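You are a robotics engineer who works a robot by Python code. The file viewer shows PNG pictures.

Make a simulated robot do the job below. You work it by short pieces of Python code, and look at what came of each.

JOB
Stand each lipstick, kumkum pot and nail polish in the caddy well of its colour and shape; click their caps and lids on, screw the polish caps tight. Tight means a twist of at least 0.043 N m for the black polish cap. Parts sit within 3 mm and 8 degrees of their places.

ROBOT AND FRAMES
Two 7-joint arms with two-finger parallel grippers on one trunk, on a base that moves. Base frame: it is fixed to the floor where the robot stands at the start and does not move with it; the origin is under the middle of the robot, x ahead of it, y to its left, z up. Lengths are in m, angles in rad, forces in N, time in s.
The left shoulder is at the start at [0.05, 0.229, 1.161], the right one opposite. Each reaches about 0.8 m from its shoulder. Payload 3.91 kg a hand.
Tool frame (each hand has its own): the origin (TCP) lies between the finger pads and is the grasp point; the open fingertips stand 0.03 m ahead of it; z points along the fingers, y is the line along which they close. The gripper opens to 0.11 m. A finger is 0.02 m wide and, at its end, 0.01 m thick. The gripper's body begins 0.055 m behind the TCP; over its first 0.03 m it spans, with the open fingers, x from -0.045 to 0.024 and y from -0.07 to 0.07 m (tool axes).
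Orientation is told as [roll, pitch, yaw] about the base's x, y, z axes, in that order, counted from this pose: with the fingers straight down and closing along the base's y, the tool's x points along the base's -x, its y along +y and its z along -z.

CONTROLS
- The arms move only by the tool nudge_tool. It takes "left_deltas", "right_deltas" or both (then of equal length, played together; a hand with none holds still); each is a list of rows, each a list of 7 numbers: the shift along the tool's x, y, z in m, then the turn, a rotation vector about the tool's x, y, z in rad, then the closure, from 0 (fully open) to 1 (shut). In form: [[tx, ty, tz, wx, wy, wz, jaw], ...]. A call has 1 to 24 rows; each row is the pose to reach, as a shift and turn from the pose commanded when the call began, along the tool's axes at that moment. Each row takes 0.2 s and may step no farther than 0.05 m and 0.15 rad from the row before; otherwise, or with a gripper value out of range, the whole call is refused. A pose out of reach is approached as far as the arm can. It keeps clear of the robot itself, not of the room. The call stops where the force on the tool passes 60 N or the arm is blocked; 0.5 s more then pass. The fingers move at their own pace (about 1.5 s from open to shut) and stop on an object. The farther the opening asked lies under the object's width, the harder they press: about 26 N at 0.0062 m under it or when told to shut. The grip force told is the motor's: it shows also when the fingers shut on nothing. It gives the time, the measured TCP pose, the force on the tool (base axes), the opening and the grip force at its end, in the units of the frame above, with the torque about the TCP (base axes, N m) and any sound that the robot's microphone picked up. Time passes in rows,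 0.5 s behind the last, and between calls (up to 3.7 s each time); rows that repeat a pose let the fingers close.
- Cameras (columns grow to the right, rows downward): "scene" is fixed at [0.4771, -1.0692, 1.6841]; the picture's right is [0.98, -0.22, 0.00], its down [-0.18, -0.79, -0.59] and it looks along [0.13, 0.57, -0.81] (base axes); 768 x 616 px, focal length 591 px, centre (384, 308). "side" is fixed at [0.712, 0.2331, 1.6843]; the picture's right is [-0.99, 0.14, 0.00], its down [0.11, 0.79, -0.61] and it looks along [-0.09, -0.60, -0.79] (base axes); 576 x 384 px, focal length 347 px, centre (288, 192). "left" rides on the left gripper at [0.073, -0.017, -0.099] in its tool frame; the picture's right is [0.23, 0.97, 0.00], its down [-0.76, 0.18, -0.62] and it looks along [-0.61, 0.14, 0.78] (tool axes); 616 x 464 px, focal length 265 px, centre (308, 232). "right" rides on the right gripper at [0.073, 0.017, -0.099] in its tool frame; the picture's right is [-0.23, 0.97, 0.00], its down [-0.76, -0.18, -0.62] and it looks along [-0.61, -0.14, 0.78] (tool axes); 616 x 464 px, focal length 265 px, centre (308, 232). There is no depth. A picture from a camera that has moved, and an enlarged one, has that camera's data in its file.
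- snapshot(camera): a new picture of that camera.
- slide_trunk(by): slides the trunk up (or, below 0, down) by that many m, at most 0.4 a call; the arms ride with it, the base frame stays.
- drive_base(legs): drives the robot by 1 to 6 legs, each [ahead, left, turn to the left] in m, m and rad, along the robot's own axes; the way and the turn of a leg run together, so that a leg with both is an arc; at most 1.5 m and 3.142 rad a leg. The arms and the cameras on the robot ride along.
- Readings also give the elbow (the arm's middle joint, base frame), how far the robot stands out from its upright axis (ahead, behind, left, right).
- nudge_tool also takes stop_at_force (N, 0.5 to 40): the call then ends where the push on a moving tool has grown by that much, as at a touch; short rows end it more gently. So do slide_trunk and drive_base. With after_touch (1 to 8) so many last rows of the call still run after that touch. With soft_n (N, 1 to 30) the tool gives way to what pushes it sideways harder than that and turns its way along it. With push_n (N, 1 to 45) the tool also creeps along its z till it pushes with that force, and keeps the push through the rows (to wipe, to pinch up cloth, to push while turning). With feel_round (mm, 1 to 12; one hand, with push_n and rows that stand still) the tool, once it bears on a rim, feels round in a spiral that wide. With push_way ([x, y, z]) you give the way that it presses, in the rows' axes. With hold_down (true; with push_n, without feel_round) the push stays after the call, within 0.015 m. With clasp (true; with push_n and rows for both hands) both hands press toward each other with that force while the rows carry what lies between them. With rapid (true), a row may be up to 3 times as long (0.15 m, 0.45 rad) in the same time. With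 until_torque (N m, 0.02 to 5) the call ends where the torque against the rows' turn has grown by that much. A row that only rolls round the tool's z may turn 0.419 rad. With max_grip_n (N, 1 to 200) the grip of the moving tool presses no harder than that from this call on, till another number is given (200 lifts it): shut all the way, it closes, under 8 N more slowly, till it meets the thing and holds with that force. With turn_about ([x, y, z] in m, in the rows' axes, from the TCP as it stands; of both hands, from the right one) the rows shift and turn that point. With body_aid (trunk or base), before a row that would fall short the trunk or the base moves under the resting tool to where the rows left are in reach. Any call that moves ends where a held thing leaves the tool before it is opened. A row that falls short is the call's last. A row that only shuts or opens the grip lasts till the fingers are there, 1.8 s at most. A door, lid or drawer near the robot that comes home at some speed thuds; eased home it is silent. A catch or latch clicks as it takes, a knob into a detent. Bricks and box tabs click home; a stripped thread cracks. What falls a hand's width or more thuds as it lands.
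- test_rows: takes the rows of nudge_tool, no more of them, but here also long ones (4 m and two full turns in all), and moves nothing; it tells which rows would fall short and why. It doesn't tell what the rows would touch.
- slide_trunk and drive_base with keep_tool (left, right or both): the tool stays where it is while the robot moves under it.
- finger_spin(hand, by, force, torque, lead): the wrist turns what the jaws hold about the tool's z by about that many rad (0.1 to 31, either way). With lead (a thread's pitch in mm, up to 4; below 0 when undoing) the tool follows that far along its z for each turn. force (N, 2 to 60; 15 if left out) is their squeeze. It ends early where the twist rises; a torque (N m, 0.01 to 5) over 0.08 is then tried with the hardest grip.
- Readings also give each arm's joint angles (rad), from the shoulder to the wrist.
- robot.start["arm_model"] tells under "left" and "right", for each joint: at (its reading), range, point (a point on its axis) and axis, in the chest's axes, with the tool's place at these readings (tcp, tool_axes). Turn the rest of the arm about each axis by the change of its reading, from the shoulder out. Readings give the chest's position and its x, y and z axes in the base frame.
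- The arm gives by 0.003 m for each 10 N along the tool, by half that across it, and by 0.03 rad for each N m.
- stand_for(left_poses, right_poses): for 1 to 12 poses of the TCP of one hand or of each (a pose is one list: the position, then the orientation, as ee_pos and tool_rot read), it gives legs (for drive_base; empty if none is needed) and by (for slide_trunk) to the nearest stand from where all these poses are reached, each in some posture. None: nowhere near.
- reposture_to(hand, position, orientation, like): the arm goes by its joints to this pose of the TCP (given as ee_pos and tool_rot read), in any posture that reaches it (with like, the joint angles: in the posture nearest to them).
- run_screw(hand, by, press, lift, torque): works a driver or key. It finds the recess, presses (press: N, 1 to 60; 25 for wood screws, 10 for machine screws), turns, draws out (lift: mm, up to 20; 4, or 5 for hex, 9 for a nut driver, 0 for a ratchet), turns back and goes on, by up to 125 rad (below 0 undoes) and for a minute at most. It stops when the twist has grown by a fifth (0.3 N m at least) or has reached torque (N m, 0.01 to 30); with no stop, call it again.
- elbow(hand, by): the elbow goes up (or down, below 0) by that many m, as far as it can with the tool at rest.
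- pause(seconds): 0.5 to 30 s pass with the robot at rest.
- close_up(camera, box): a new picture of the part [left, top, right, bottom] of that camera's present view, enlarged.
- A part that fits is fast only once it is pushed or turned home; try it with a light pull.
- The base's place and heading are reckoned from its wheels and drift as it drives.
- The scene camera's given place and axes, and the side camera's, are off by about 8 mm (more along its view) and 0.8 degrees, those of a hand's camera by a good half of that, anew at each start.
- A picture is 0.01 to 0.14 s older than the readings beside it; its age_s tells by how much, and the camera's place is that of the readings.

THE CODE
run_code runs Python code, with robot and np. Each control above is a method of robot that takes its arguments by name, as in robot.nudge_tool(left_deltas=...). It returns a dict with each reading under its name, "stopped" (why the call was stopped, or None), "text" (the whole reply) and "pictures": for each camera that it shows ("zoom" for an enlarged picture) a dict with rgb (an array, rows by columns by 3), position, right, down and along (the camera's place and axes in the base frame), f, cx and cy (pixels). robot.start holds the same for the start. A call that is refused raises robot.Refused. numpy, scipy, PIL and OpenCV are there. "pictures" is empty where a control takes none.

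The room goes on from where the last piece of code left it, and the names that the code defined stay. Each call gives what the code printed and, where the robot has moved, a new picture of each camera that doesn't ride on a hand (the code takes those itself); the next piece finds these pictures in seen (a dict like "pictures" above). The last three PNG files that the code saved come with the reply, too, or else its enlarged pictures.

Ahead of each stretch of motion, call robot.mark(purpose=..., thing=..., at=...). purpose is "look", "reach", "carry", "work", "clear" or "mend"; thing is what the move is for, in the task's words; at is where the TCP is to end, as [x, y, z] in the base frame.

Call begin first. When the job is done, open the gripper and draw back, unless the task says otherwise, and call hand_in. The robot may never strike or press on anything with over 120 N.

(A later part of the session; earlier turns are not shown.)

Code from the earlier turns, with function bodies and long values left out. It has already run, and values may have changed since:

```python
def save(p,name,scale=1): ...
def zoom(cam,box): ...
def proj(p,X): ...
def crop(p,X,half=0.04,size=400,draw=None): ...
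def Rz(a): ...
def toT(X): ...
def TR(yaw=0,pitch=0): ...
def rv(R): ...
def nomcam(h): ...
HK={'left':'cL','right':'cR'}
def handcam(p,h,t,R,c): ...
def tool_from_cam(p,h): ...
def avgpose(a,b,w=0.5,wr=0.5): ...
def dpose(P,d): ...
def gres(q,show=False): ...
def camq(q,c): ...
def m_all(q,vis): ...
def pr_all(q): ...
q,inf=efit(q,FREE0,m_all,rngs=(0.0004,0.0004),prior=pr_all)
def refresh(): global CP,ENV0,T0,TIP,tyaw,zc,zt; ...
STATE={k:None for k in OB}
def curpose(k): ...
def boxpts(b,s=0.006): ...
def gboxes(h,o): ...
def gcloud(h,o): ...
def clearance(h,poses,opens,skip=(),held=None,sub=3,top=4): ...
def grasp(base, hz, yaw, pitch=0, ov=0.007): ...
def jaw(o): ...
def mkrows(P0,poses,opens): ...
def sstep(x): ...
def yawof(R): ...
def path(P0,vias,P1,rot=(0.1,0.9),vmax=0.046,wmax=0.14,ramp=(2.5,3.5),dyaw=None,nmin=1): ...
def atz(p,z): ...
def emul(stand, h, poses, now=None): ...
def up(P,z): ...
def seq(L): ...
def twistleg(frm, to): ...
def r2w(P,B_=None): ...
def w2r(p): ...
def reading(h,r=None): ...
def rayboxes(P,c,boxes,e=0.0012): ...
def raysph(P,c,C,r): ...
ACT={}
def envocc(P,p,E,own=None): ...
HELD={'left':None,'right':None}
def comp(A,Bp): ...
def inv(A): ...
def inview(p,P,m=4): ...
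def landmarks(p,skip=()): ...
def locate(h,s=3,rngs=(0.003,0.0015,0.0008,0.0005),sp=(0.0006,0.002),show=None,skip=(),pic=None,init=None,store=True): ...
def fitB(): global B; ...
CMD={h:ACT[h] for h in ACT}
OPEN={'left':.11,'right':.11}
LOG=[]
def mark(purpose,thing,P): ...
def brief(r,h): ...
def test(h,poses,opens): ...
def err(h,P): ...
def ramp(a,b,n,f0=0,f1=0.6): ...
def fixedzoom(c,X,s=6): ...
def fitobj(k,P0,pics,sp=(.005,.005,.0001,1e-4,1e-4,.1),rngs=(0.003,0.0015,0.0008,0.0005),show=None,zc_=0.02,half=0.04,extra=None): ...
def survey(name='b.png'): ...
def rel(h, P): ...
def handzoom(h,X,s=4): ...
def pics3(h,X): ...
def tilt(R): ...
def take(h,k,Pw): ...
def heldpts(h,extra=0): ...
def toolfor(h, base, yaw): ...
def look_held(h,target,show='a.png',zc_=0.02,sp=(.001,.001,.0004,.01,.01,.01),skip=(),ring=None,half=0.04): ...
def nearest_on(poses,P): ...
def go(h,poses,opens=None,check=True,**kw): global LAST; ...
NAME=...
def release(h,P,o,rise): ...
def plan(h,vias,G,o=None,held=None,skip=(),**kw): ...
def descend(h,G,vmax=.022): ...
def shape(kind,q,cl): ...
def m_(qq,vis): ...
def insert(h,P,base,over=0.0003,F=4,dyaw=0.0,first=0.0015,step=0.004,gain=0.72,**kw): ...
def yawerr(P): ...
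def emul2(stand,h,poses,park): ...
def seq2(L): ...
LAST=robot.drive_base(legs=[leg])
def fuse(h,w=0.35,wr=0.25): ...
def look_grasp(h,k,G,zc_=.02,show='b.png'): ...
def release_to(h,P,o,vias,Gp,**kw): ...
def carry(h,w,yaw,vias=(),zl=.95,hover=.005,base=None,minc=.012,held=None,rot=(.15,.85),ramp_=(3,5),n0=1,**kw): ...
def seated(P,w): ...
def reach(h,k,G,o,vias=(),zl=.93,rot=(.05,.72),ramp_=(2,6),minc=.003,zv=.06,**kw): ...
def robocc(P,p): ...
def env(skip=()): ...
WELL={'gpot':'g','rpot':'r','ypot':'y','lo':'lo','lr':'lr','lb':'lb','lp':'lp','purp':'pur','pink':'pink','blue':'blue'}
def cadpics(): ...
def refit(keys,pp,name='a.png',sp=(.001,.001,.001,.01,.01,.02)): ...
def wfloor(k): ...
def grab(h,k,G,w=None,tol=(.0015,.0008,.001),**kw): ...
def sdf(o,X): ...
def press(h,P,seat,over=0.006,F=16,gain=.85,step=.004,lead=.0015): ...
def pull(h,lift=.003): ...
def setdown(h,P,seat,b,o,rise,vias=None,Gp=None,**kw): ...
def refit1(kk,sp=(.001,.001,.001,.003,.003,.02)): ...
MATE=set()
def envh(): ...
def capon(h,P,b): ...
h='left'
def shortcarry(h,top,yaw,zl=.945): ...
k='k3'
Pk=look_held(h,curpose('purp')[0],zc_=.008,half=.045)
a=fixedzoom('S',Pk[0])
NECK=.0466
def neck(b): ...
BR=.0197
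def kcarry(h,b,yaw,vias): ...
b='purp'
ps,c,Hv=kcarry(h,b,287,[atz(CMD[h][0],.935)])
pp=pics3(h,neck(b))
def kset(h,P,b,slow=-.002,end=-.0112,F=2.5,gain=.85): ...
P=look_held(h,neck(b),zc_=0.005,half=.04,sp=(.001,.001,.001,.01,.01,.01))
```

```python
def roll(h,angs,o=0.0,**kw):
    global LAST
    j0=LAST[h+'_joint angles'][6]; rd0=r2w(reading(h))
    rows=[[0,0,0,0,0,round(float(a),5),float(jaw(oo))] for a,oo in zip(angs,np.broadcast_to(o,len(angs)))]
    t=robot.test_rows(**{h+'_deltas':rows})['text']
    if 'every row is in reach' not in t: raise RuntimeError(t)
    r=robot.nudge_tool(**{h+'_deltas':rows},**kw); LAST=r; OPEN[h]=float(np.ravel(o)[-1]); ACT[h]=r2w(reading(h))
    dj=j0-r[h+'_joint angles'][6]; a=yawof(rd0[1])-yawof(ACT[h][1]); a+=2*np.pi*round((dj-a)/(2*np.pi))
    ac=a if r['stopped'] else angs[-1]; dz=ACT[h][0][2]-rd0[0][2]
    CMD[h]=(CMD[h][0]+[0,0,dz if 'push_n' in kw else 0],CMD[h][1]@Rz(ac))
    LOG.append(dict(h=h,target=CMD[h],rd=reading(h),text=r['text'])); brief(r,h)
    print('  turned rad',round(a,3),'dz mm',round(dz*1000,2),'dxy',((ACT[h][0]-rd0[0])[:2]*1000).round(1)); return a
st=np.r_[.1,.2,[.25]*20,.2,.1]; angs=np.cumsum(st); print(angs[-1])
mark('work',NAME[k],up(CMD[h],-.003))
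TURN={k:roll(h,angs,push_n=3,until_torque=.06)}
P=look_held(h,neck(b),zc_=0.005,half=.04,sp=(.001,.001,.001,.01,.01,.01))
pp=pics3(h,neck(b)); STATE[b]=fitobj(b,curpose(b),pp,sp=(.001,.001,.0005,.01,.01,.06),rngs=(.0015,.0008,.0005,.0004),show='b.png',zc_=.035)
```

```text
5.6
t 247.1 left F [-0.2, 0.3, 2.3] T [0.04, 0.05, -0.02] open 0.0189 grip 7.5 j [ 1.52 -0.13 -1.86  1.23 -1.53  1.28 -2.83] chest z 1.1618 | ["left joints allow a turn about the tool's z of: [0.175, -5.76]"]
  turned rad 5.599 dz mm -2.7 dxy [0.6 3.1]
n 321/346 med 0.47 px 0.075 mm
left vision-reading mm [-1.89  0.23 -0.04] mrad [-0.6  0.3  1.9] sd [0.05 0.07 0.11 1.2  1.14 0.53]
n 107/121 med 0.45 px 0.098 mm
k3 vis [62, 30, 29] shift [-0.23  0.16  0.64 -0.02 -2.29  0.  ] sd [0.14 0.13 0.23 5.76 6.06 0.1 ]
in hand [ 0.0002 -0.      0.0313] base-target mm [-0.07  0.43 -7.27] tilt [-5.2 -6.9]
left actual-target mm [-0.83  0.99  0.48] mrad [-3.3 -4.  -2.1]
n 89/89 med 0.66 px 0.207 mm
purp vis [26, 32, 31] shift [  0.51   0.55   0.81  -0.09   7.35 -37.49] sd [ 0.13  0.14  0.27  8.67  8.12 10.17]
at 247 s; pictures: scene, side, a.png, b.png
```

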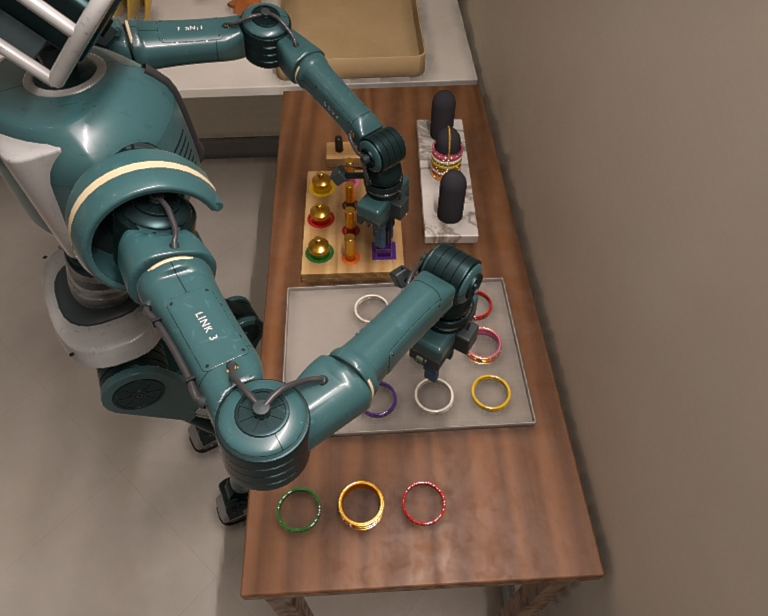

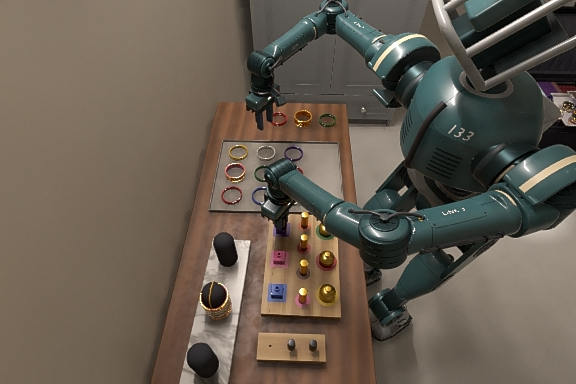

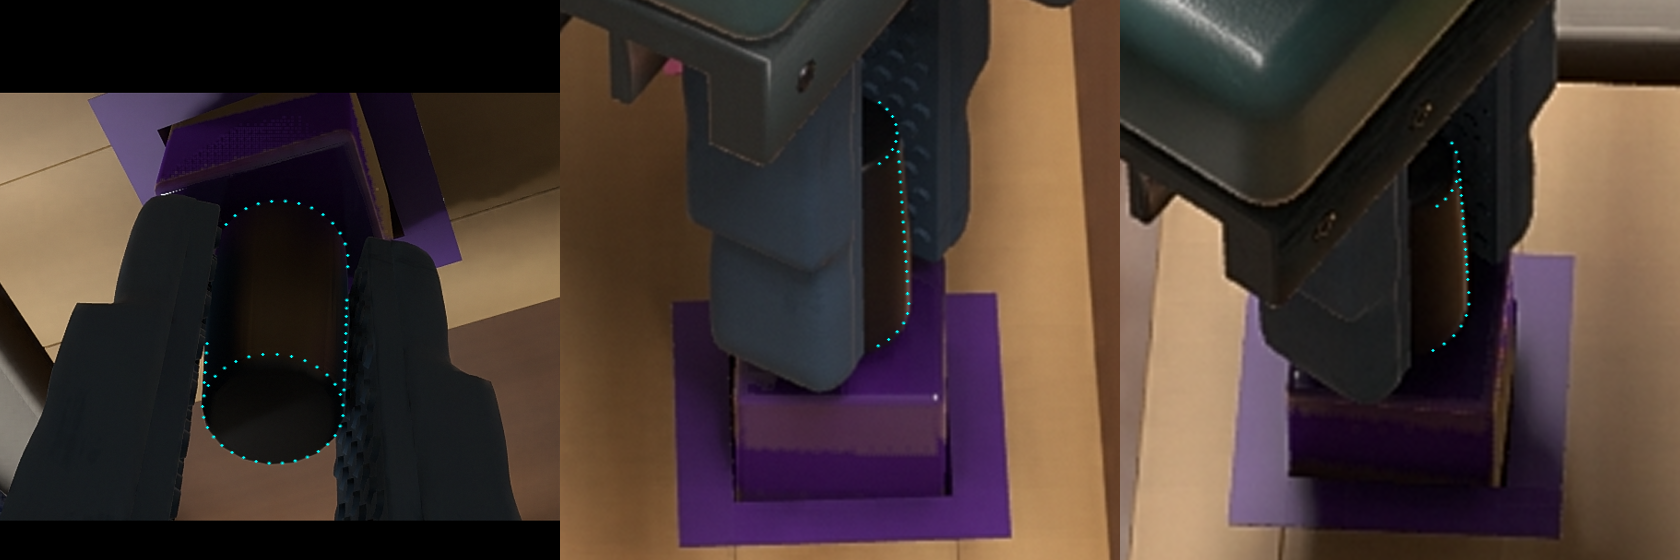

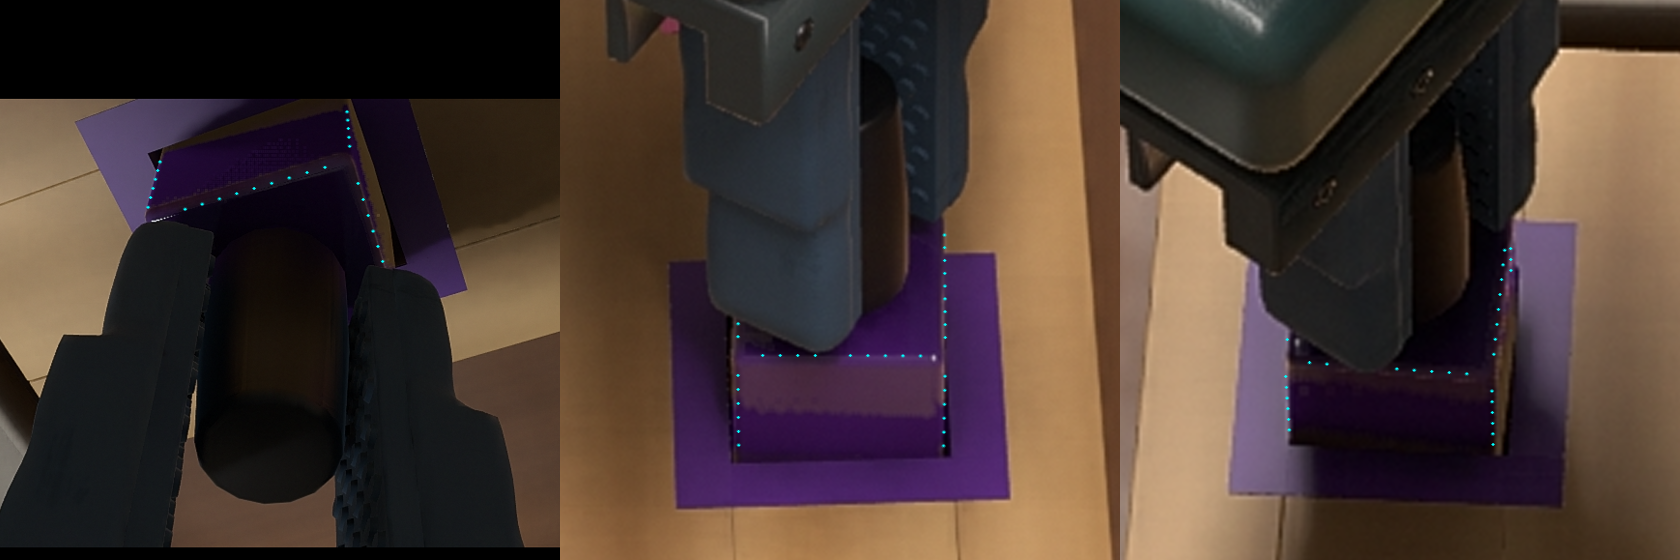

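```python
def steps(total,vmax,up_=2,dn=2):
    n=int(np.ceil(total/vmax+(up_+dn)/2-1e-9)); w=np.minimum(1,np.minimum((np.arange(n)+1)/(up_+1),(n-np.arange(n))/(dn+1)))
    return np.cumsum(w)/w.sum()*total
def windback(h,a,o=.030):
    s=-steps(a,.415,1,1); return roll(h,np.r_[0,s,s[-1]],o=[o]*(len(s)+1)+[0.0])
mark('work',NAME[k],up(CMD[h],-.001))
windback(h,4.1)
assert abs(LAST[h+'_opening']-.0189)<.002
a=roll(h,steps(4.1,.2,1,1),push_n=3,until_torque=.06); TURN[k]+=a; print(TURN)
P=look_held(h,neck(b),zc_=0.005,half=.04,sp=(.001,.001,.001,.01,.01,.01))
pp=pics3(h,neck(b)); STATE[b]=fitobj(b,curpose(b),pp,sp=(.001,.001,.0005,.01,.01,.06),rngs=(.0015,.0008,.0005,.0004),show='b.png',zc_=.035); print(P[0],STATE[b][0])
```

```text
t 251.3 left F [0.0, -0.1, 0.8] T [0.01, 0.0, 0.0] open 0.019 grip 6.9 j [ 1.56 -0.14 -1.92  1.22 -1.46  1.24  1.27] chest z 1.1613 | ["left joints allow a turn about the tool's z of: [4.189, -1.745]"]
  turned rad -4.105 dz mm -0.3 dxy [-0.1 -2.7]
t 256.1 left F [-2.0, 0.4, 2.2] T [0.02, 0.1, -0.01] open 0.0186 grip 6.4 j [ 1.5  -0.13 -1.85  1.22 -1.55  1.3  -2.84] chest z 1.1614 | ["left joints allow a turn about the tool's z of: [0.175, -5.76]"]
  turned rad 4.107 dz mm -2.8 dxy [-0.4  0. ]
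{'k3': np.float64(9.706358305952325)}
n 319/339 med 0.54 px 0.083 mm
left vision-reading mm [-0.16  1.13  0.11] mrad [-0.6 -0.8  3.7] sd [0.05 0.07 0.11 1.27 1.17 0.55]
n 100/117 med 0.57 px 0.132 mm
k3 vis [57, 30, 30] shift [ 0.38 -0.39  1.69 -0.21  0.02 -0.  ] sd [0.16 0.14 0.24 5.78 6.77 0.1 ]
in hand [-0.0003 -0.      0.0296] base-target mm [-0.39 -0.49 -9.74] tilt [-3.4 -1.3]
left actual-target mm [-0.76  0.95 -0.08] mrad [-1.3  1.6 -2.9]
n 75/75 med 1.02 px 0.348 mm
purp vis [23, 25, 27] shift [ 0.29 -0.38  0.42  0.51  6.09 -7.22] sd [ 0.14  0.16  0.3   8.72  8.33 12.33]
[ 0.6537 -0.2987  0.8336] [ 0.6538 -0.2986  0.7972]
at 256 s; pictures: scene, side, a.png, b.png
```

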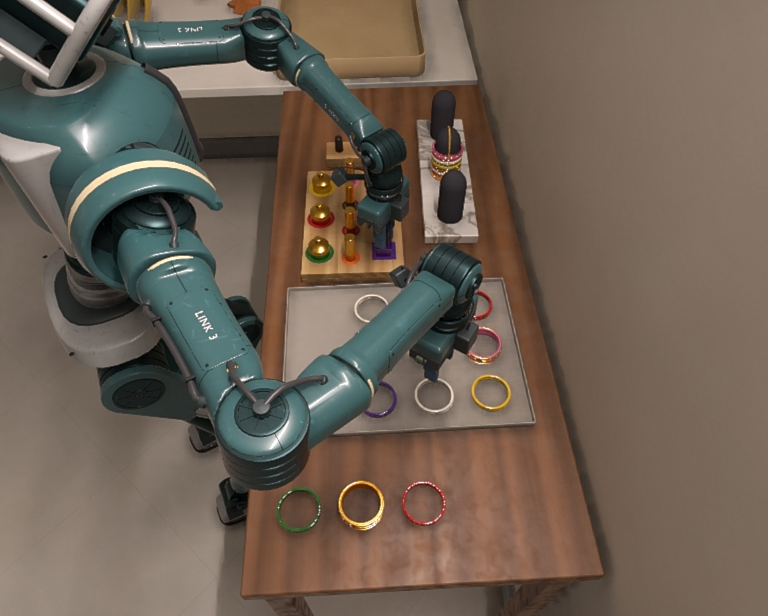

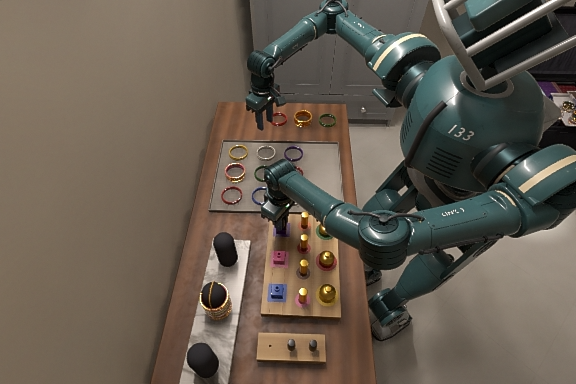

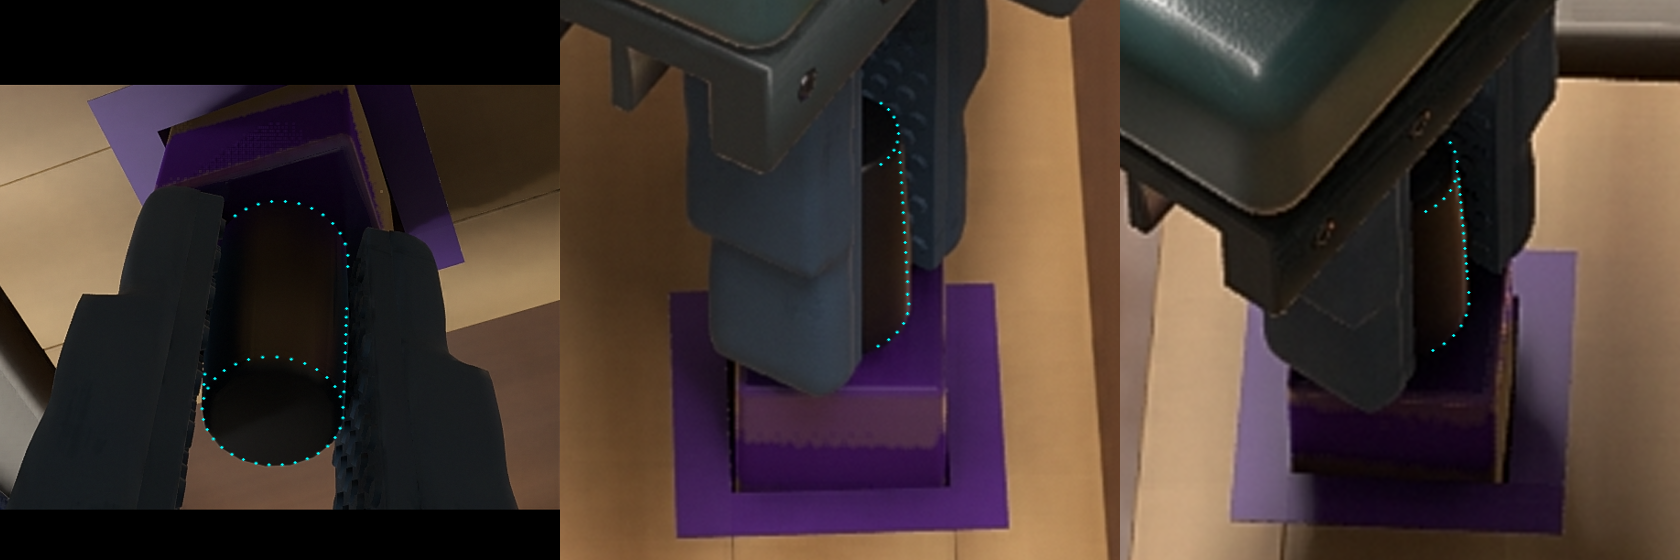

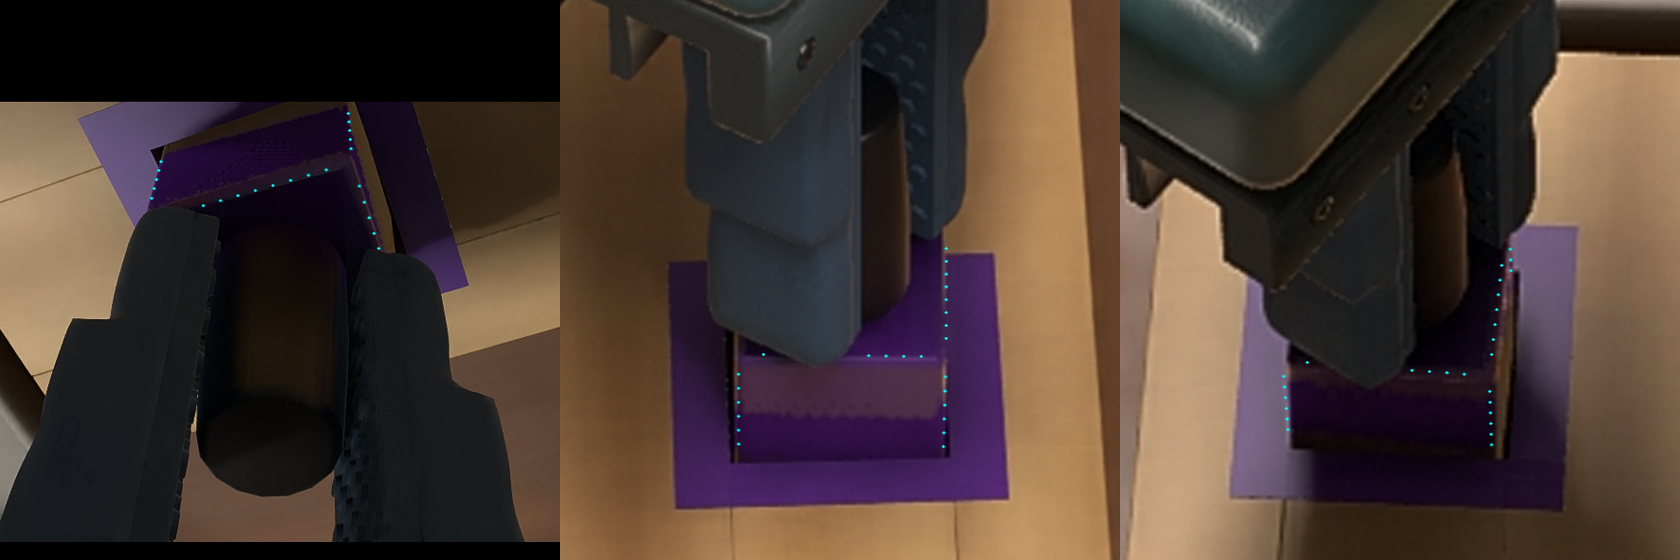

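```python
def windback(h,a,o=.030,rise=.001,**kw):
    global LAST
    s=-np.r_[.14,.14+steps(a-.14,.415,0,1)]
    rows=[[0,0,0,0,0,0,float(jaw(o))]]+[[0,0,-rise,0,0,float(x),float(jaw(o))] for x in s]+[[0,0,-rise,0,0,float(s[-1]),1.0]]
    t=robot.test_rows(**{h+'_deltas':rows})['text']; assert 'every row is in reach' in t,t
    r=robot.nudge_tool(**{h+'_deltas':rows},**kw); LAST=r; OPEN[h]=0.0; ACT[h]=r2w(reading(h)); CMD[h]=(CMD[h][0]+[0,0,rise],CMD[h][1]@Rz(s[-1]))
    LOG.append(dict(h=h,target=CMD[h],rd=reading(h),text=r['text'])); brief(r,h); assert not r['stopped'] and abs(r[h+'_opening']-.0189)<.002
def capzoom(): return zoom('left',[256,160,256+616/6,160+464/4.6])['rgb']
STATE[b]=(atz(STATE[b][0],.796),Rz(yawof(STATE[b][1])-yawof(np.eye(3))))
Z0=capzoom(); S0=fixedzoom('S',neck(b))
mark('work',NAME[k],up(CMD[h],.002))
windback(h,4.4,rise=.003,max_grip_n=10); Z1=capzoom()
a=roll(h,steps(4.2,.185,1,1),push_n=3,until_torque=.06); TURN[k]+=a; print(TURN); Z2=capzoom()
P=look_held(h,neck(b),zc_=0.005,half=.04,sp=(.001,.001,.003,.01,.01,.01))
save(np.hstack([Z0,Z1,Z2]),'b.png')
```

```text
t 260.3 left F [-0.7, -0.5, -0.1] T [0.01, -0.02, -0.03] open 0.0184 grip 8.6 j [ 1.53 -0.13 -1.88  1.23 -1.5   1.27  1.57] chest z 1.1605 | ["left joints allow a turn about the tool's z of: [4.538, -1.396]"]
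t 264.4 left F [-0.9, -0.6, 1.2] T [0.0, 0.0, 0.02] open 0.0186 grip 8.4 j [ 1.5  -0.12 -1.84  1.23 -1.55  1.3  -1.32] chest z 1.1605 | ["left joints allow a turn about the tool's z of: [1.571, -4.363]", 'stopped in row 18 (left hand): the torque grew by the amount asked; the commanded pose is now the measured one']
  turned rad 2.903 dz mm 0.7 dxy [-1.4  0.8]
{'k3': np.float64(12.609554976212223)}
n 700/712 med 0.49 px 0.096 mm
left vision-reading mm [ 0.12  0.29 -0.06] mrad [-1.6  0.4  0.6] sd [0.05 0.06 0.11 0.5  0.78 0.33]
n 113/129 med 0.60 px 0.153 mm
k3 vis [55, 39, 35] shift [-0.19 -0.04 -2.15  1.2   1.4   0.  ] sd [0.13 0.2  0.28 6.42 5.16 0.1 ]
in hand [-0.0002  0.0001  0.0318] base-target mm [ -0.57   0.3  -10.24] tilt [ 3.7 -6.5]
left actual-target mm [-1.2   0.95 -2.88] mrad [-0.9 -2.3  2.7]
at 264 s; pictures: scene, side, a.png, b.png
```

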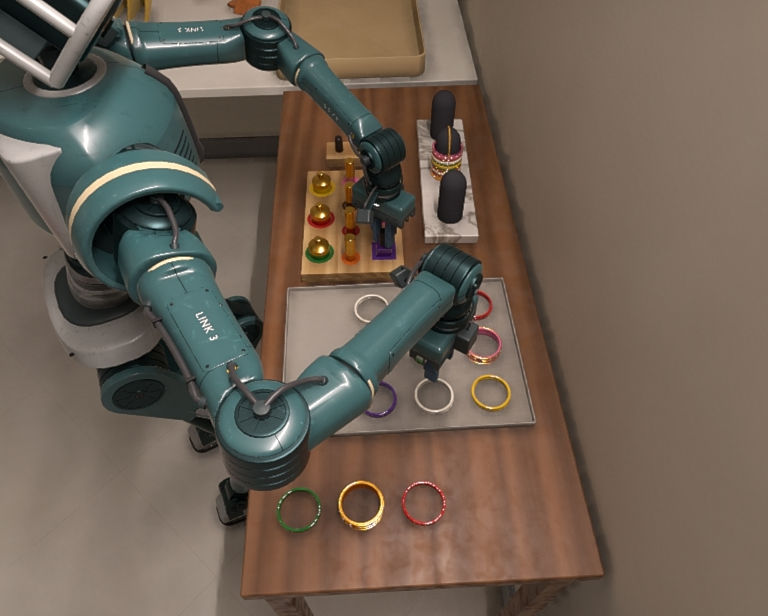

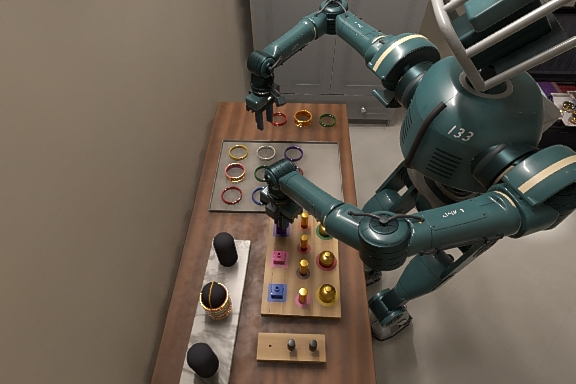

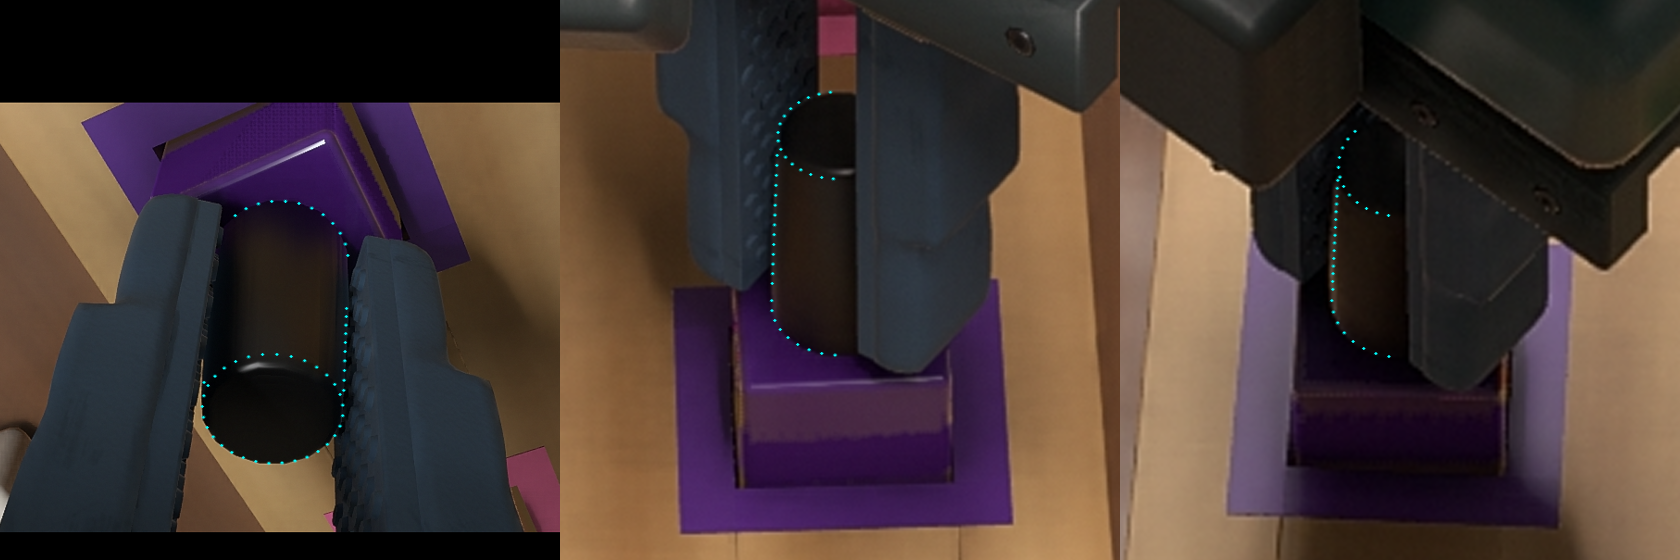

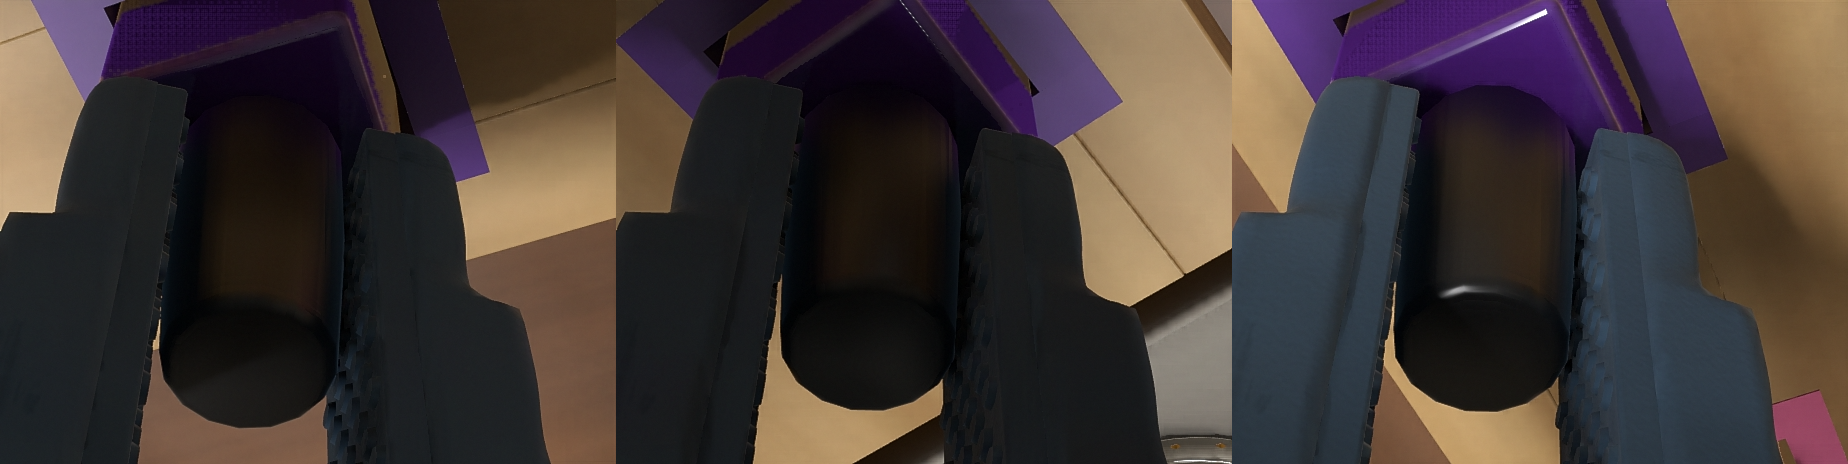

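```python
r=robot.pause(seconds=0.5); print(r['text'])
```

```text
clock: 264.9
left_ee_pos: [0.6545, -0.2987, 0.8637]
left_tool_rot: [-0.003, -0.004, 0.739]
left_ft_force: [0.1, 0.2, 0.6]
left_mean force: [-0.18, -0.16, 0.25]
left_torque: [0.02, 0.02, 0.0]
left_opening: 0.0186
left_grasp_force: 8.5
left_joint angles: [1.499, -0.122, -1.843, 1.23, -1.553, 1.299, -1.321]
left_elbow: [0.4998, -0.0505, 1.1366]
right_ee_pos: [0.6649, -0.6374, 0.9384]
right_tool_rot: [0.001, 0.002, -0.778]
right_ft_force: [-0.3, 1.2, -0.1]
right_mean force: [-0.01, -0.1, 0.49]
right_torque: [0.02, -0.02, -0.03]
right_opening: 0.0364
right_grasp_force: 0.1
right_joint angles: [1.211, 1.573, -1.318, 1.99, -1.611, 1.471, -1.66]
right_elbow: [0.4229, -0.8173, 1.1586]
trunk travel left (down, up): [-0.381, 0.122]
robot x, y, heading: [0.209, -0.3146, 0.278]
stands out: [0.482, 0.295, 0.295, 0.597]
chest position: [0.2081, -0.3161, 1.1605]
chest axes: [[0.9607, 0.2777, 0.0], [-0.2777, 0.9607, 0.0], [0.0, 0.0, 1.0]]
at 265 s; pictures: scene, side
```

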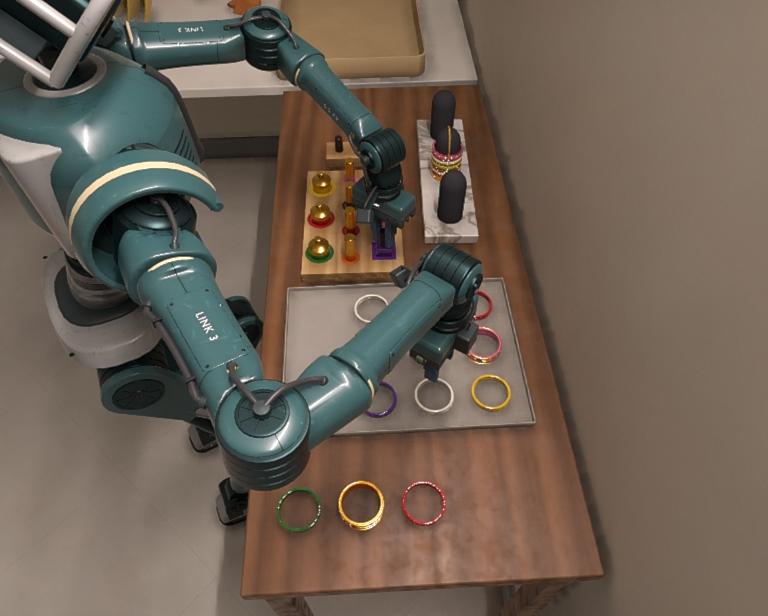

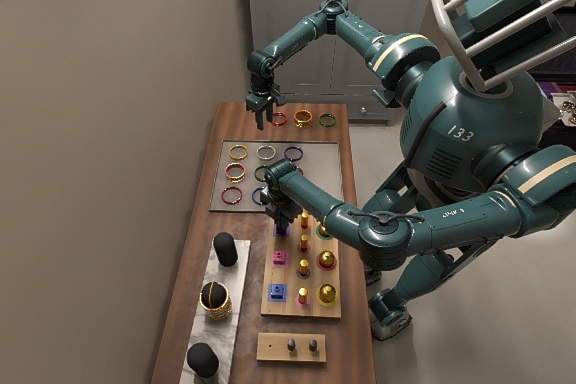

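```python
def botfit(b,show=None):
    pp=pics3(h,neck(b)-[0,0,.012]); STATE[b]=fitobj(b,(atz(curpose(b)[0],.796),curpose(b)[1]),pp,sp=(.001,.001,.0002,.01,.01,.08),rngs=(.0015,.0008,.0005,.0004),show=show,zc_=.035)
    y=(np.arctan2(STATE[b][1][1,0],STATE[b][1][0,0])-env()['caddy'][2]+np.pi/4)%(np.pi/2)-np.pi/4; print(b,'yaw in well',round(y,3)); return y
y0=botfit(b)
CMD[h]=(ACT[h][0]-[-.0008,.0009,.0001],ACT[h][1])
mark('work',NAME[k],CMD[h])
a=roll(h,np.arange(1,17)*.04,until_torque=.06); TURN[k]+=a; Z3=capzoom()
P=look_held(h,neck(b),zc_=0.005,half=.04,sp=(.001,.001,.003,.01,.01,.01),show=None)
y1=botfit(b,'a.png')
save(np.hstack([Z1,Z2,Z3]),'b.png')
```

```text
n 76/78 med 0.45 px 0.145 mm
purp vis [25, 28, 25] shift [-0.3   1.3   0.02 -4.84 -2.68 48.36] sd [0.14 0.14 0.18 8.24 8.49 9.04]
purp yaw in well 0.005
t 266.2 left F [0.0, -0.6, -0.6] T [0.01, 0.02, 0.02] open 0.0186 grip 9.0 j [ 1.5  -0.12 -1.84  1.23 -1.56  1.3  -1.43] chest z 1.1605 | ["left joints allow a turn about the tool's z of: [1.571, -4.363]", 'stopped in row 5 (left hand): the torque grew by the amount asked; the commanded pose is now the measured one']
  turned rad 0.107 dz mm -0.1 dxy [ 0.1 -0. ]
n 733/746 med 0.48 px 0.087 mm
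left vision-reading mm [-0.11  0.84  0.54] mrad [-0.4 -0.  -0.3] sd [0.05 0.06 0.1  0.5  0.73 0.31]
n 113/126 med 0.66 px 0.139 mm
k3 vis [56, 38, 32] shift [ 0.03  0.05 -0.08  0.73  1.    0.  ] sd [0.13 0.19 0.27 6.31 4.99 0.1 ]
in hand [-0.0002  0.0001  0.0318] base-target mm [ -0.17  -0.97 -10.4 ] tilt [ 4.5 -5.6]
left actual-target mm [-0.76  0.94  0.04] mrad [ 0.4  0.2 -0.8]
n 74/77 med 0.37 px 0.131 mm
purp vis [21, 29, 27] shift [ -0.17   0.12   0.01  -5.34  -3.54 -37.53] sd [0.12 0.17 0.18 8.79 7.93 8.17]
purp yaw in well -0.032
at 266 s; pictures: scene, side, a.png, b.png
```

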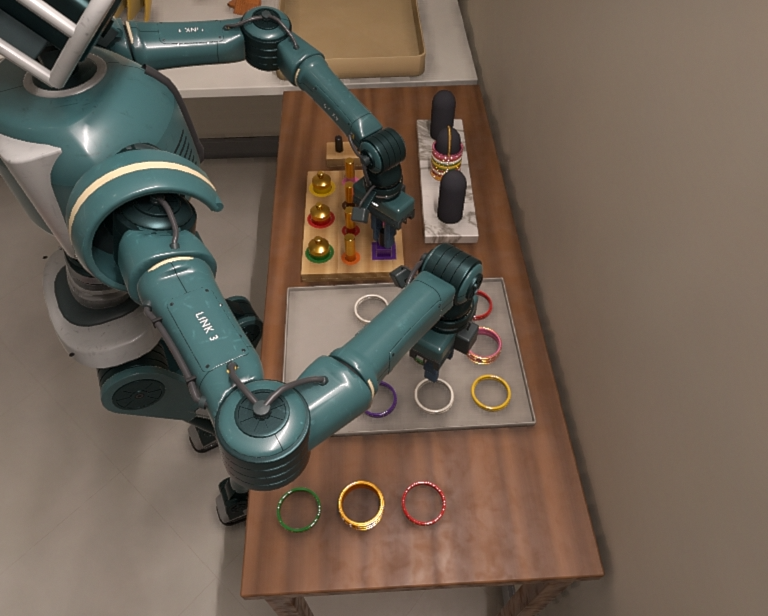

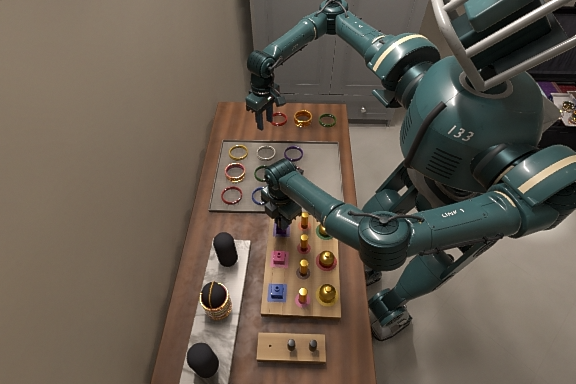

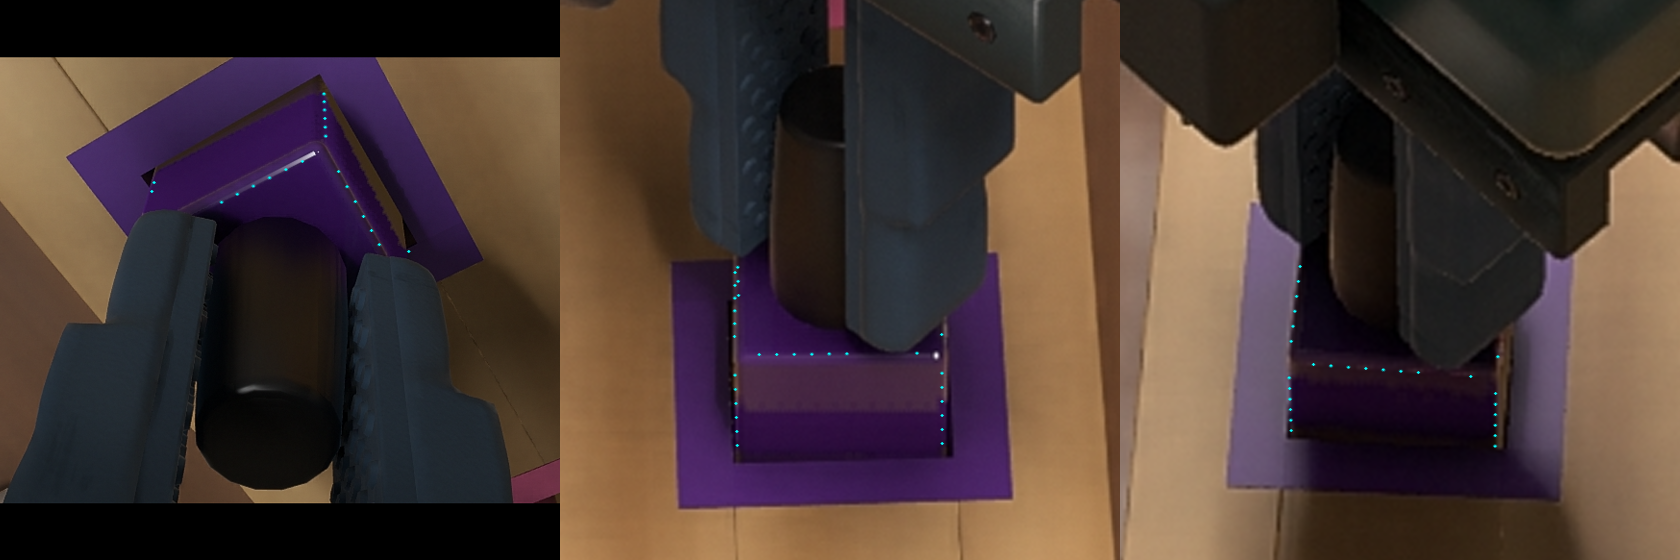

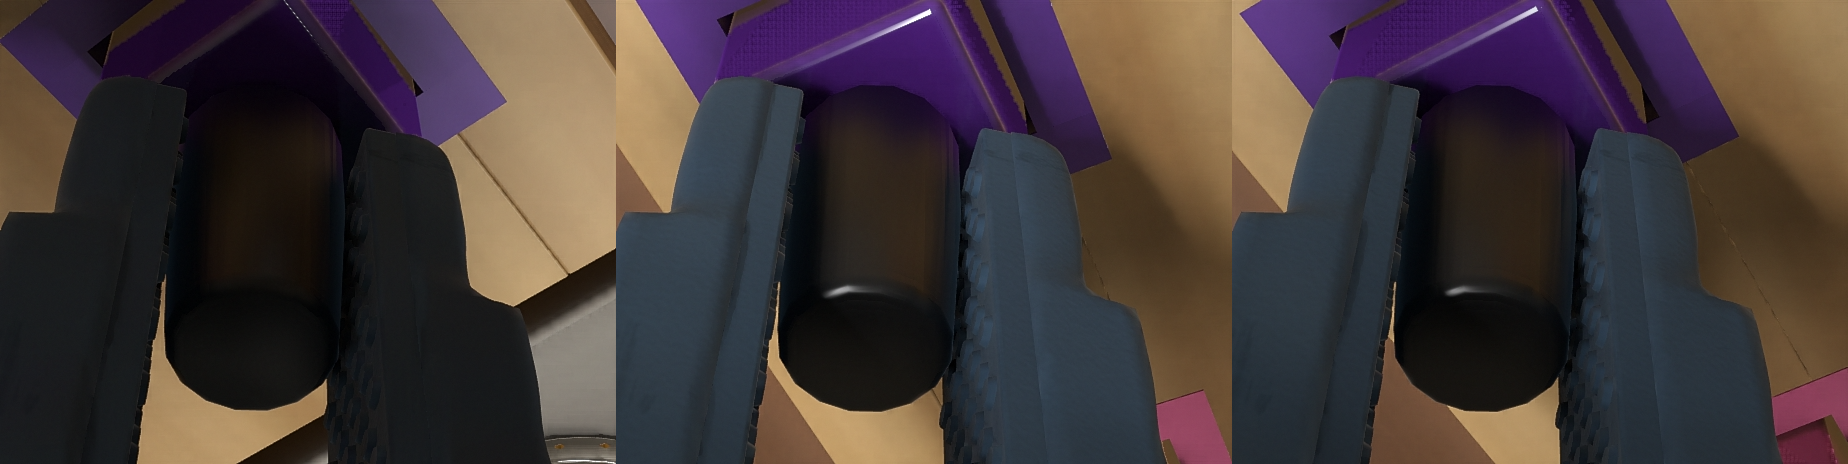

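```python
zz=zoom('left',[256,160,256+616/6,160+464/4.6]); zz['cam']='left'
pc=handcam(zz,h,np.zeros(3),np.eye(3),q[HK[h]])   # camera in tool frame
from scipy.ndimage import map_coordinates, gaussian_filter
def outline(Z,zt_,r0,th,cen=(0,0),w=.0012):
    g=gaussian_filter(Z.astype(float).sum(2),.7); rr=np.linspace(r0-w,r0+w,121); out=[]
    for t in th:
        X=np.c_[cen[0]+rr*np.cos(t),cen[1]+rr*np.sin(t),np.full(len(rr),zt_)]; uv=proj(pc,X)-.5
        v=map_coordinates(g,[uv[:,1],uv[:,0]],order=3); d=np.abs(np.gradient(v))**2; i=d.argmax(); s=slice(max(i-12,0),i+13); out.append((d[s]*rr[s]).sum()/d[s].sum())
    return np.array(out)
def phase(Z,zb,N=16):
    th=np.linspace(np.pi-1.1,np.pi+.9,160); r=outline(Z,zb-.0347,.0084,th,cen=(-.0002,0)); x=th-np.pi
    A=np.c_[np.vander(x,6),np.cos(N*th),np.sin(N*th)]; c=np.linalg.lstsq(A,r,rcond=None)[0]; return round(np.arctan2(c[-1],c[-2])/N,3),round(np.hypot(*c[-2:])*1000,3),round((r-A@c).std()*1000,3)
for N in(12,14,16,18,20): print(N,[phase(Z,.0318,N) for Z in(Z1,Z2,Z3)])
def hl(Z):
    m=(Z.min(2)>150)&(Z[:,:,2].astype(int)>=Z[:,:,0]); m[70:]=0; m[:,340:]=0; m[:,:180]=0; v,u=np.nonzero(m); w=Z.min(2)[m]-150.
    D=pc['along']+np.outer((u+.5-pc['cx'])/pc['f'],pc['right'])+np.outer((v+.5-pc['cy'])/pc['f'],pc['down']); X=pc['position']+D*((.033-pc['position'][2])/D[:,2])[:,None]
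    C=np.cov(X[:,:2].T,aweights=w); e=np.linalg.eigh(C)[1][:,1]; return np.arctan(e[1]/e[0]),len(u)
print(hl(Z2),hl(Z3))
```

```text
12 [(np.float64(0.251), np.float64(0.011), np.float64(0.045)), (np.float64(-0.238), np.float64(0.016), np.float64(0.042)), (np.float64(0.227), np.float64(0.016), np.float64(0.041))]
14 [(np.float64(-0.031), np.float64(0.03), np.float64(0.04)), (np.float64(-0.004), np.float64(0.016), np.float64(0.042)), (np.float64(0.033), np.float64(0.015), np.float64(0.041))]
16 [(np.float64(-0.03), np.float64(0.063), np.float64(0.013)), (np.float64(-0.006), np.float64(0.058), np.float64(0.017)), (np.float64(-0.013), np.float64(0.054), np.float64(0.021))]
18 [(np.float64(-0.034), np.float64(0.038), np.float64(0.037)), (np.float64(-0.016), np.float64(0.046), np.float64(0.03)), (np.float64(-0.022), np.float64(0.046), np.float64(0.029))]
20 [(np.float64(0.129), np.float64(0.007), np.float64(0.045)), (np.float64(-0.139), np.float64(0.004), np.float64(0.043)), (np.float64(0.079), np.float64(0.002), np.float64(0.042))]
(np.float64(0.8762007618960022), 220) (np.float64(0.8456217677752358), 128)
at 266 s; pictures: 1406_zoom.png
```

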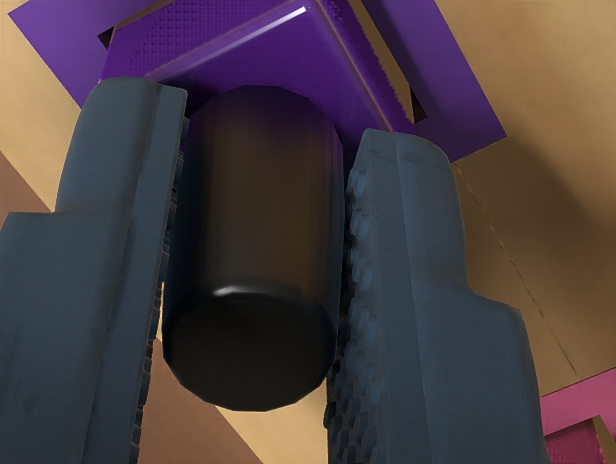

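```python
mark('work',NAME[k],CMD[h])
a=roll(h,np.arange(1,11)*.04,until_torque=.08); TURN[k]+=a; Z4=capzoom()
P=look_held(h,neck(b),zc_=0.005,half=.04,sp=(.001,.001,.003,.01,.01,.01),show=None)
y1=botfit(b,'a.png'); print([phase(Z,.0318) for Z in(Z3,Z4)],hl(Z3),hl(Z4),TURN)
save(np.hstack([Z2,Z3,Z4]),'b.png')
```

```text
t 267.5 left F [0.4, 0.1, 0.5] T [0.02, -0.04, -0.05] open 0.0185 grip 8.8 j [ 1.5  -0.12 -1.84  1.23 -1.56  1.3  -1.54] chest z 1.1605 | ["left joints allow a turn about the tool's z of: [1.396, -4.538]", 'stopped in row 4 (left hand): the torque grew by the amount asked; the commanded pose is now the measured one']
  turned rad 0.106 dz mm 0.0 dxy [0.  0.1]
n 796/810 med 0.55 px 0.104 mm
left vision-reading mm [-0.02  0.46  0.06] mrad [-0.1 -0.4 -0.5] sd [0.04 0.05 0.09 0.43 0.66 0.28]
n 107/118 med 0.76 px 0.172 mm
k3 vis [54, 34, 30] shift [-0.12 -0.06  0.13 -1.11 -0.7  -0.  ] sd [0.15 0.19 0.29 6.49 5.5  0.1 ]
in hand [-0.0001  0.0001  0.0317] base-target mm [ -0.04  -1.16 -10.3 ] tilt [ 2.8 -5.9]
left actual-target mm [-0.73  1.01 -0.  ] mrad [ 0.1  0.9 -1.7]
n 67/75 med 0.29 px 0.131 mm
purp vis [22, 27, 26] shift [ -0.04   0.02   0.02  -2.4   -0.65 -30.87] sd [0.11 0.17 0.19 9.05 8.   9.74]
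purp yaw in well -0.063
[(np.float64(-0.013), np.float64(0.054), np.float64(0.021)), (np.float64(-0.075), np.float64(0.059), np.float64(0.021))] (np.float64(0.8456217677752358), 128) (np.float64(0.829535420490616), 47) {'k3': np.float64(12.822547333019225)}
at 267 s; pictures: scene, side, a.png, b.png
```

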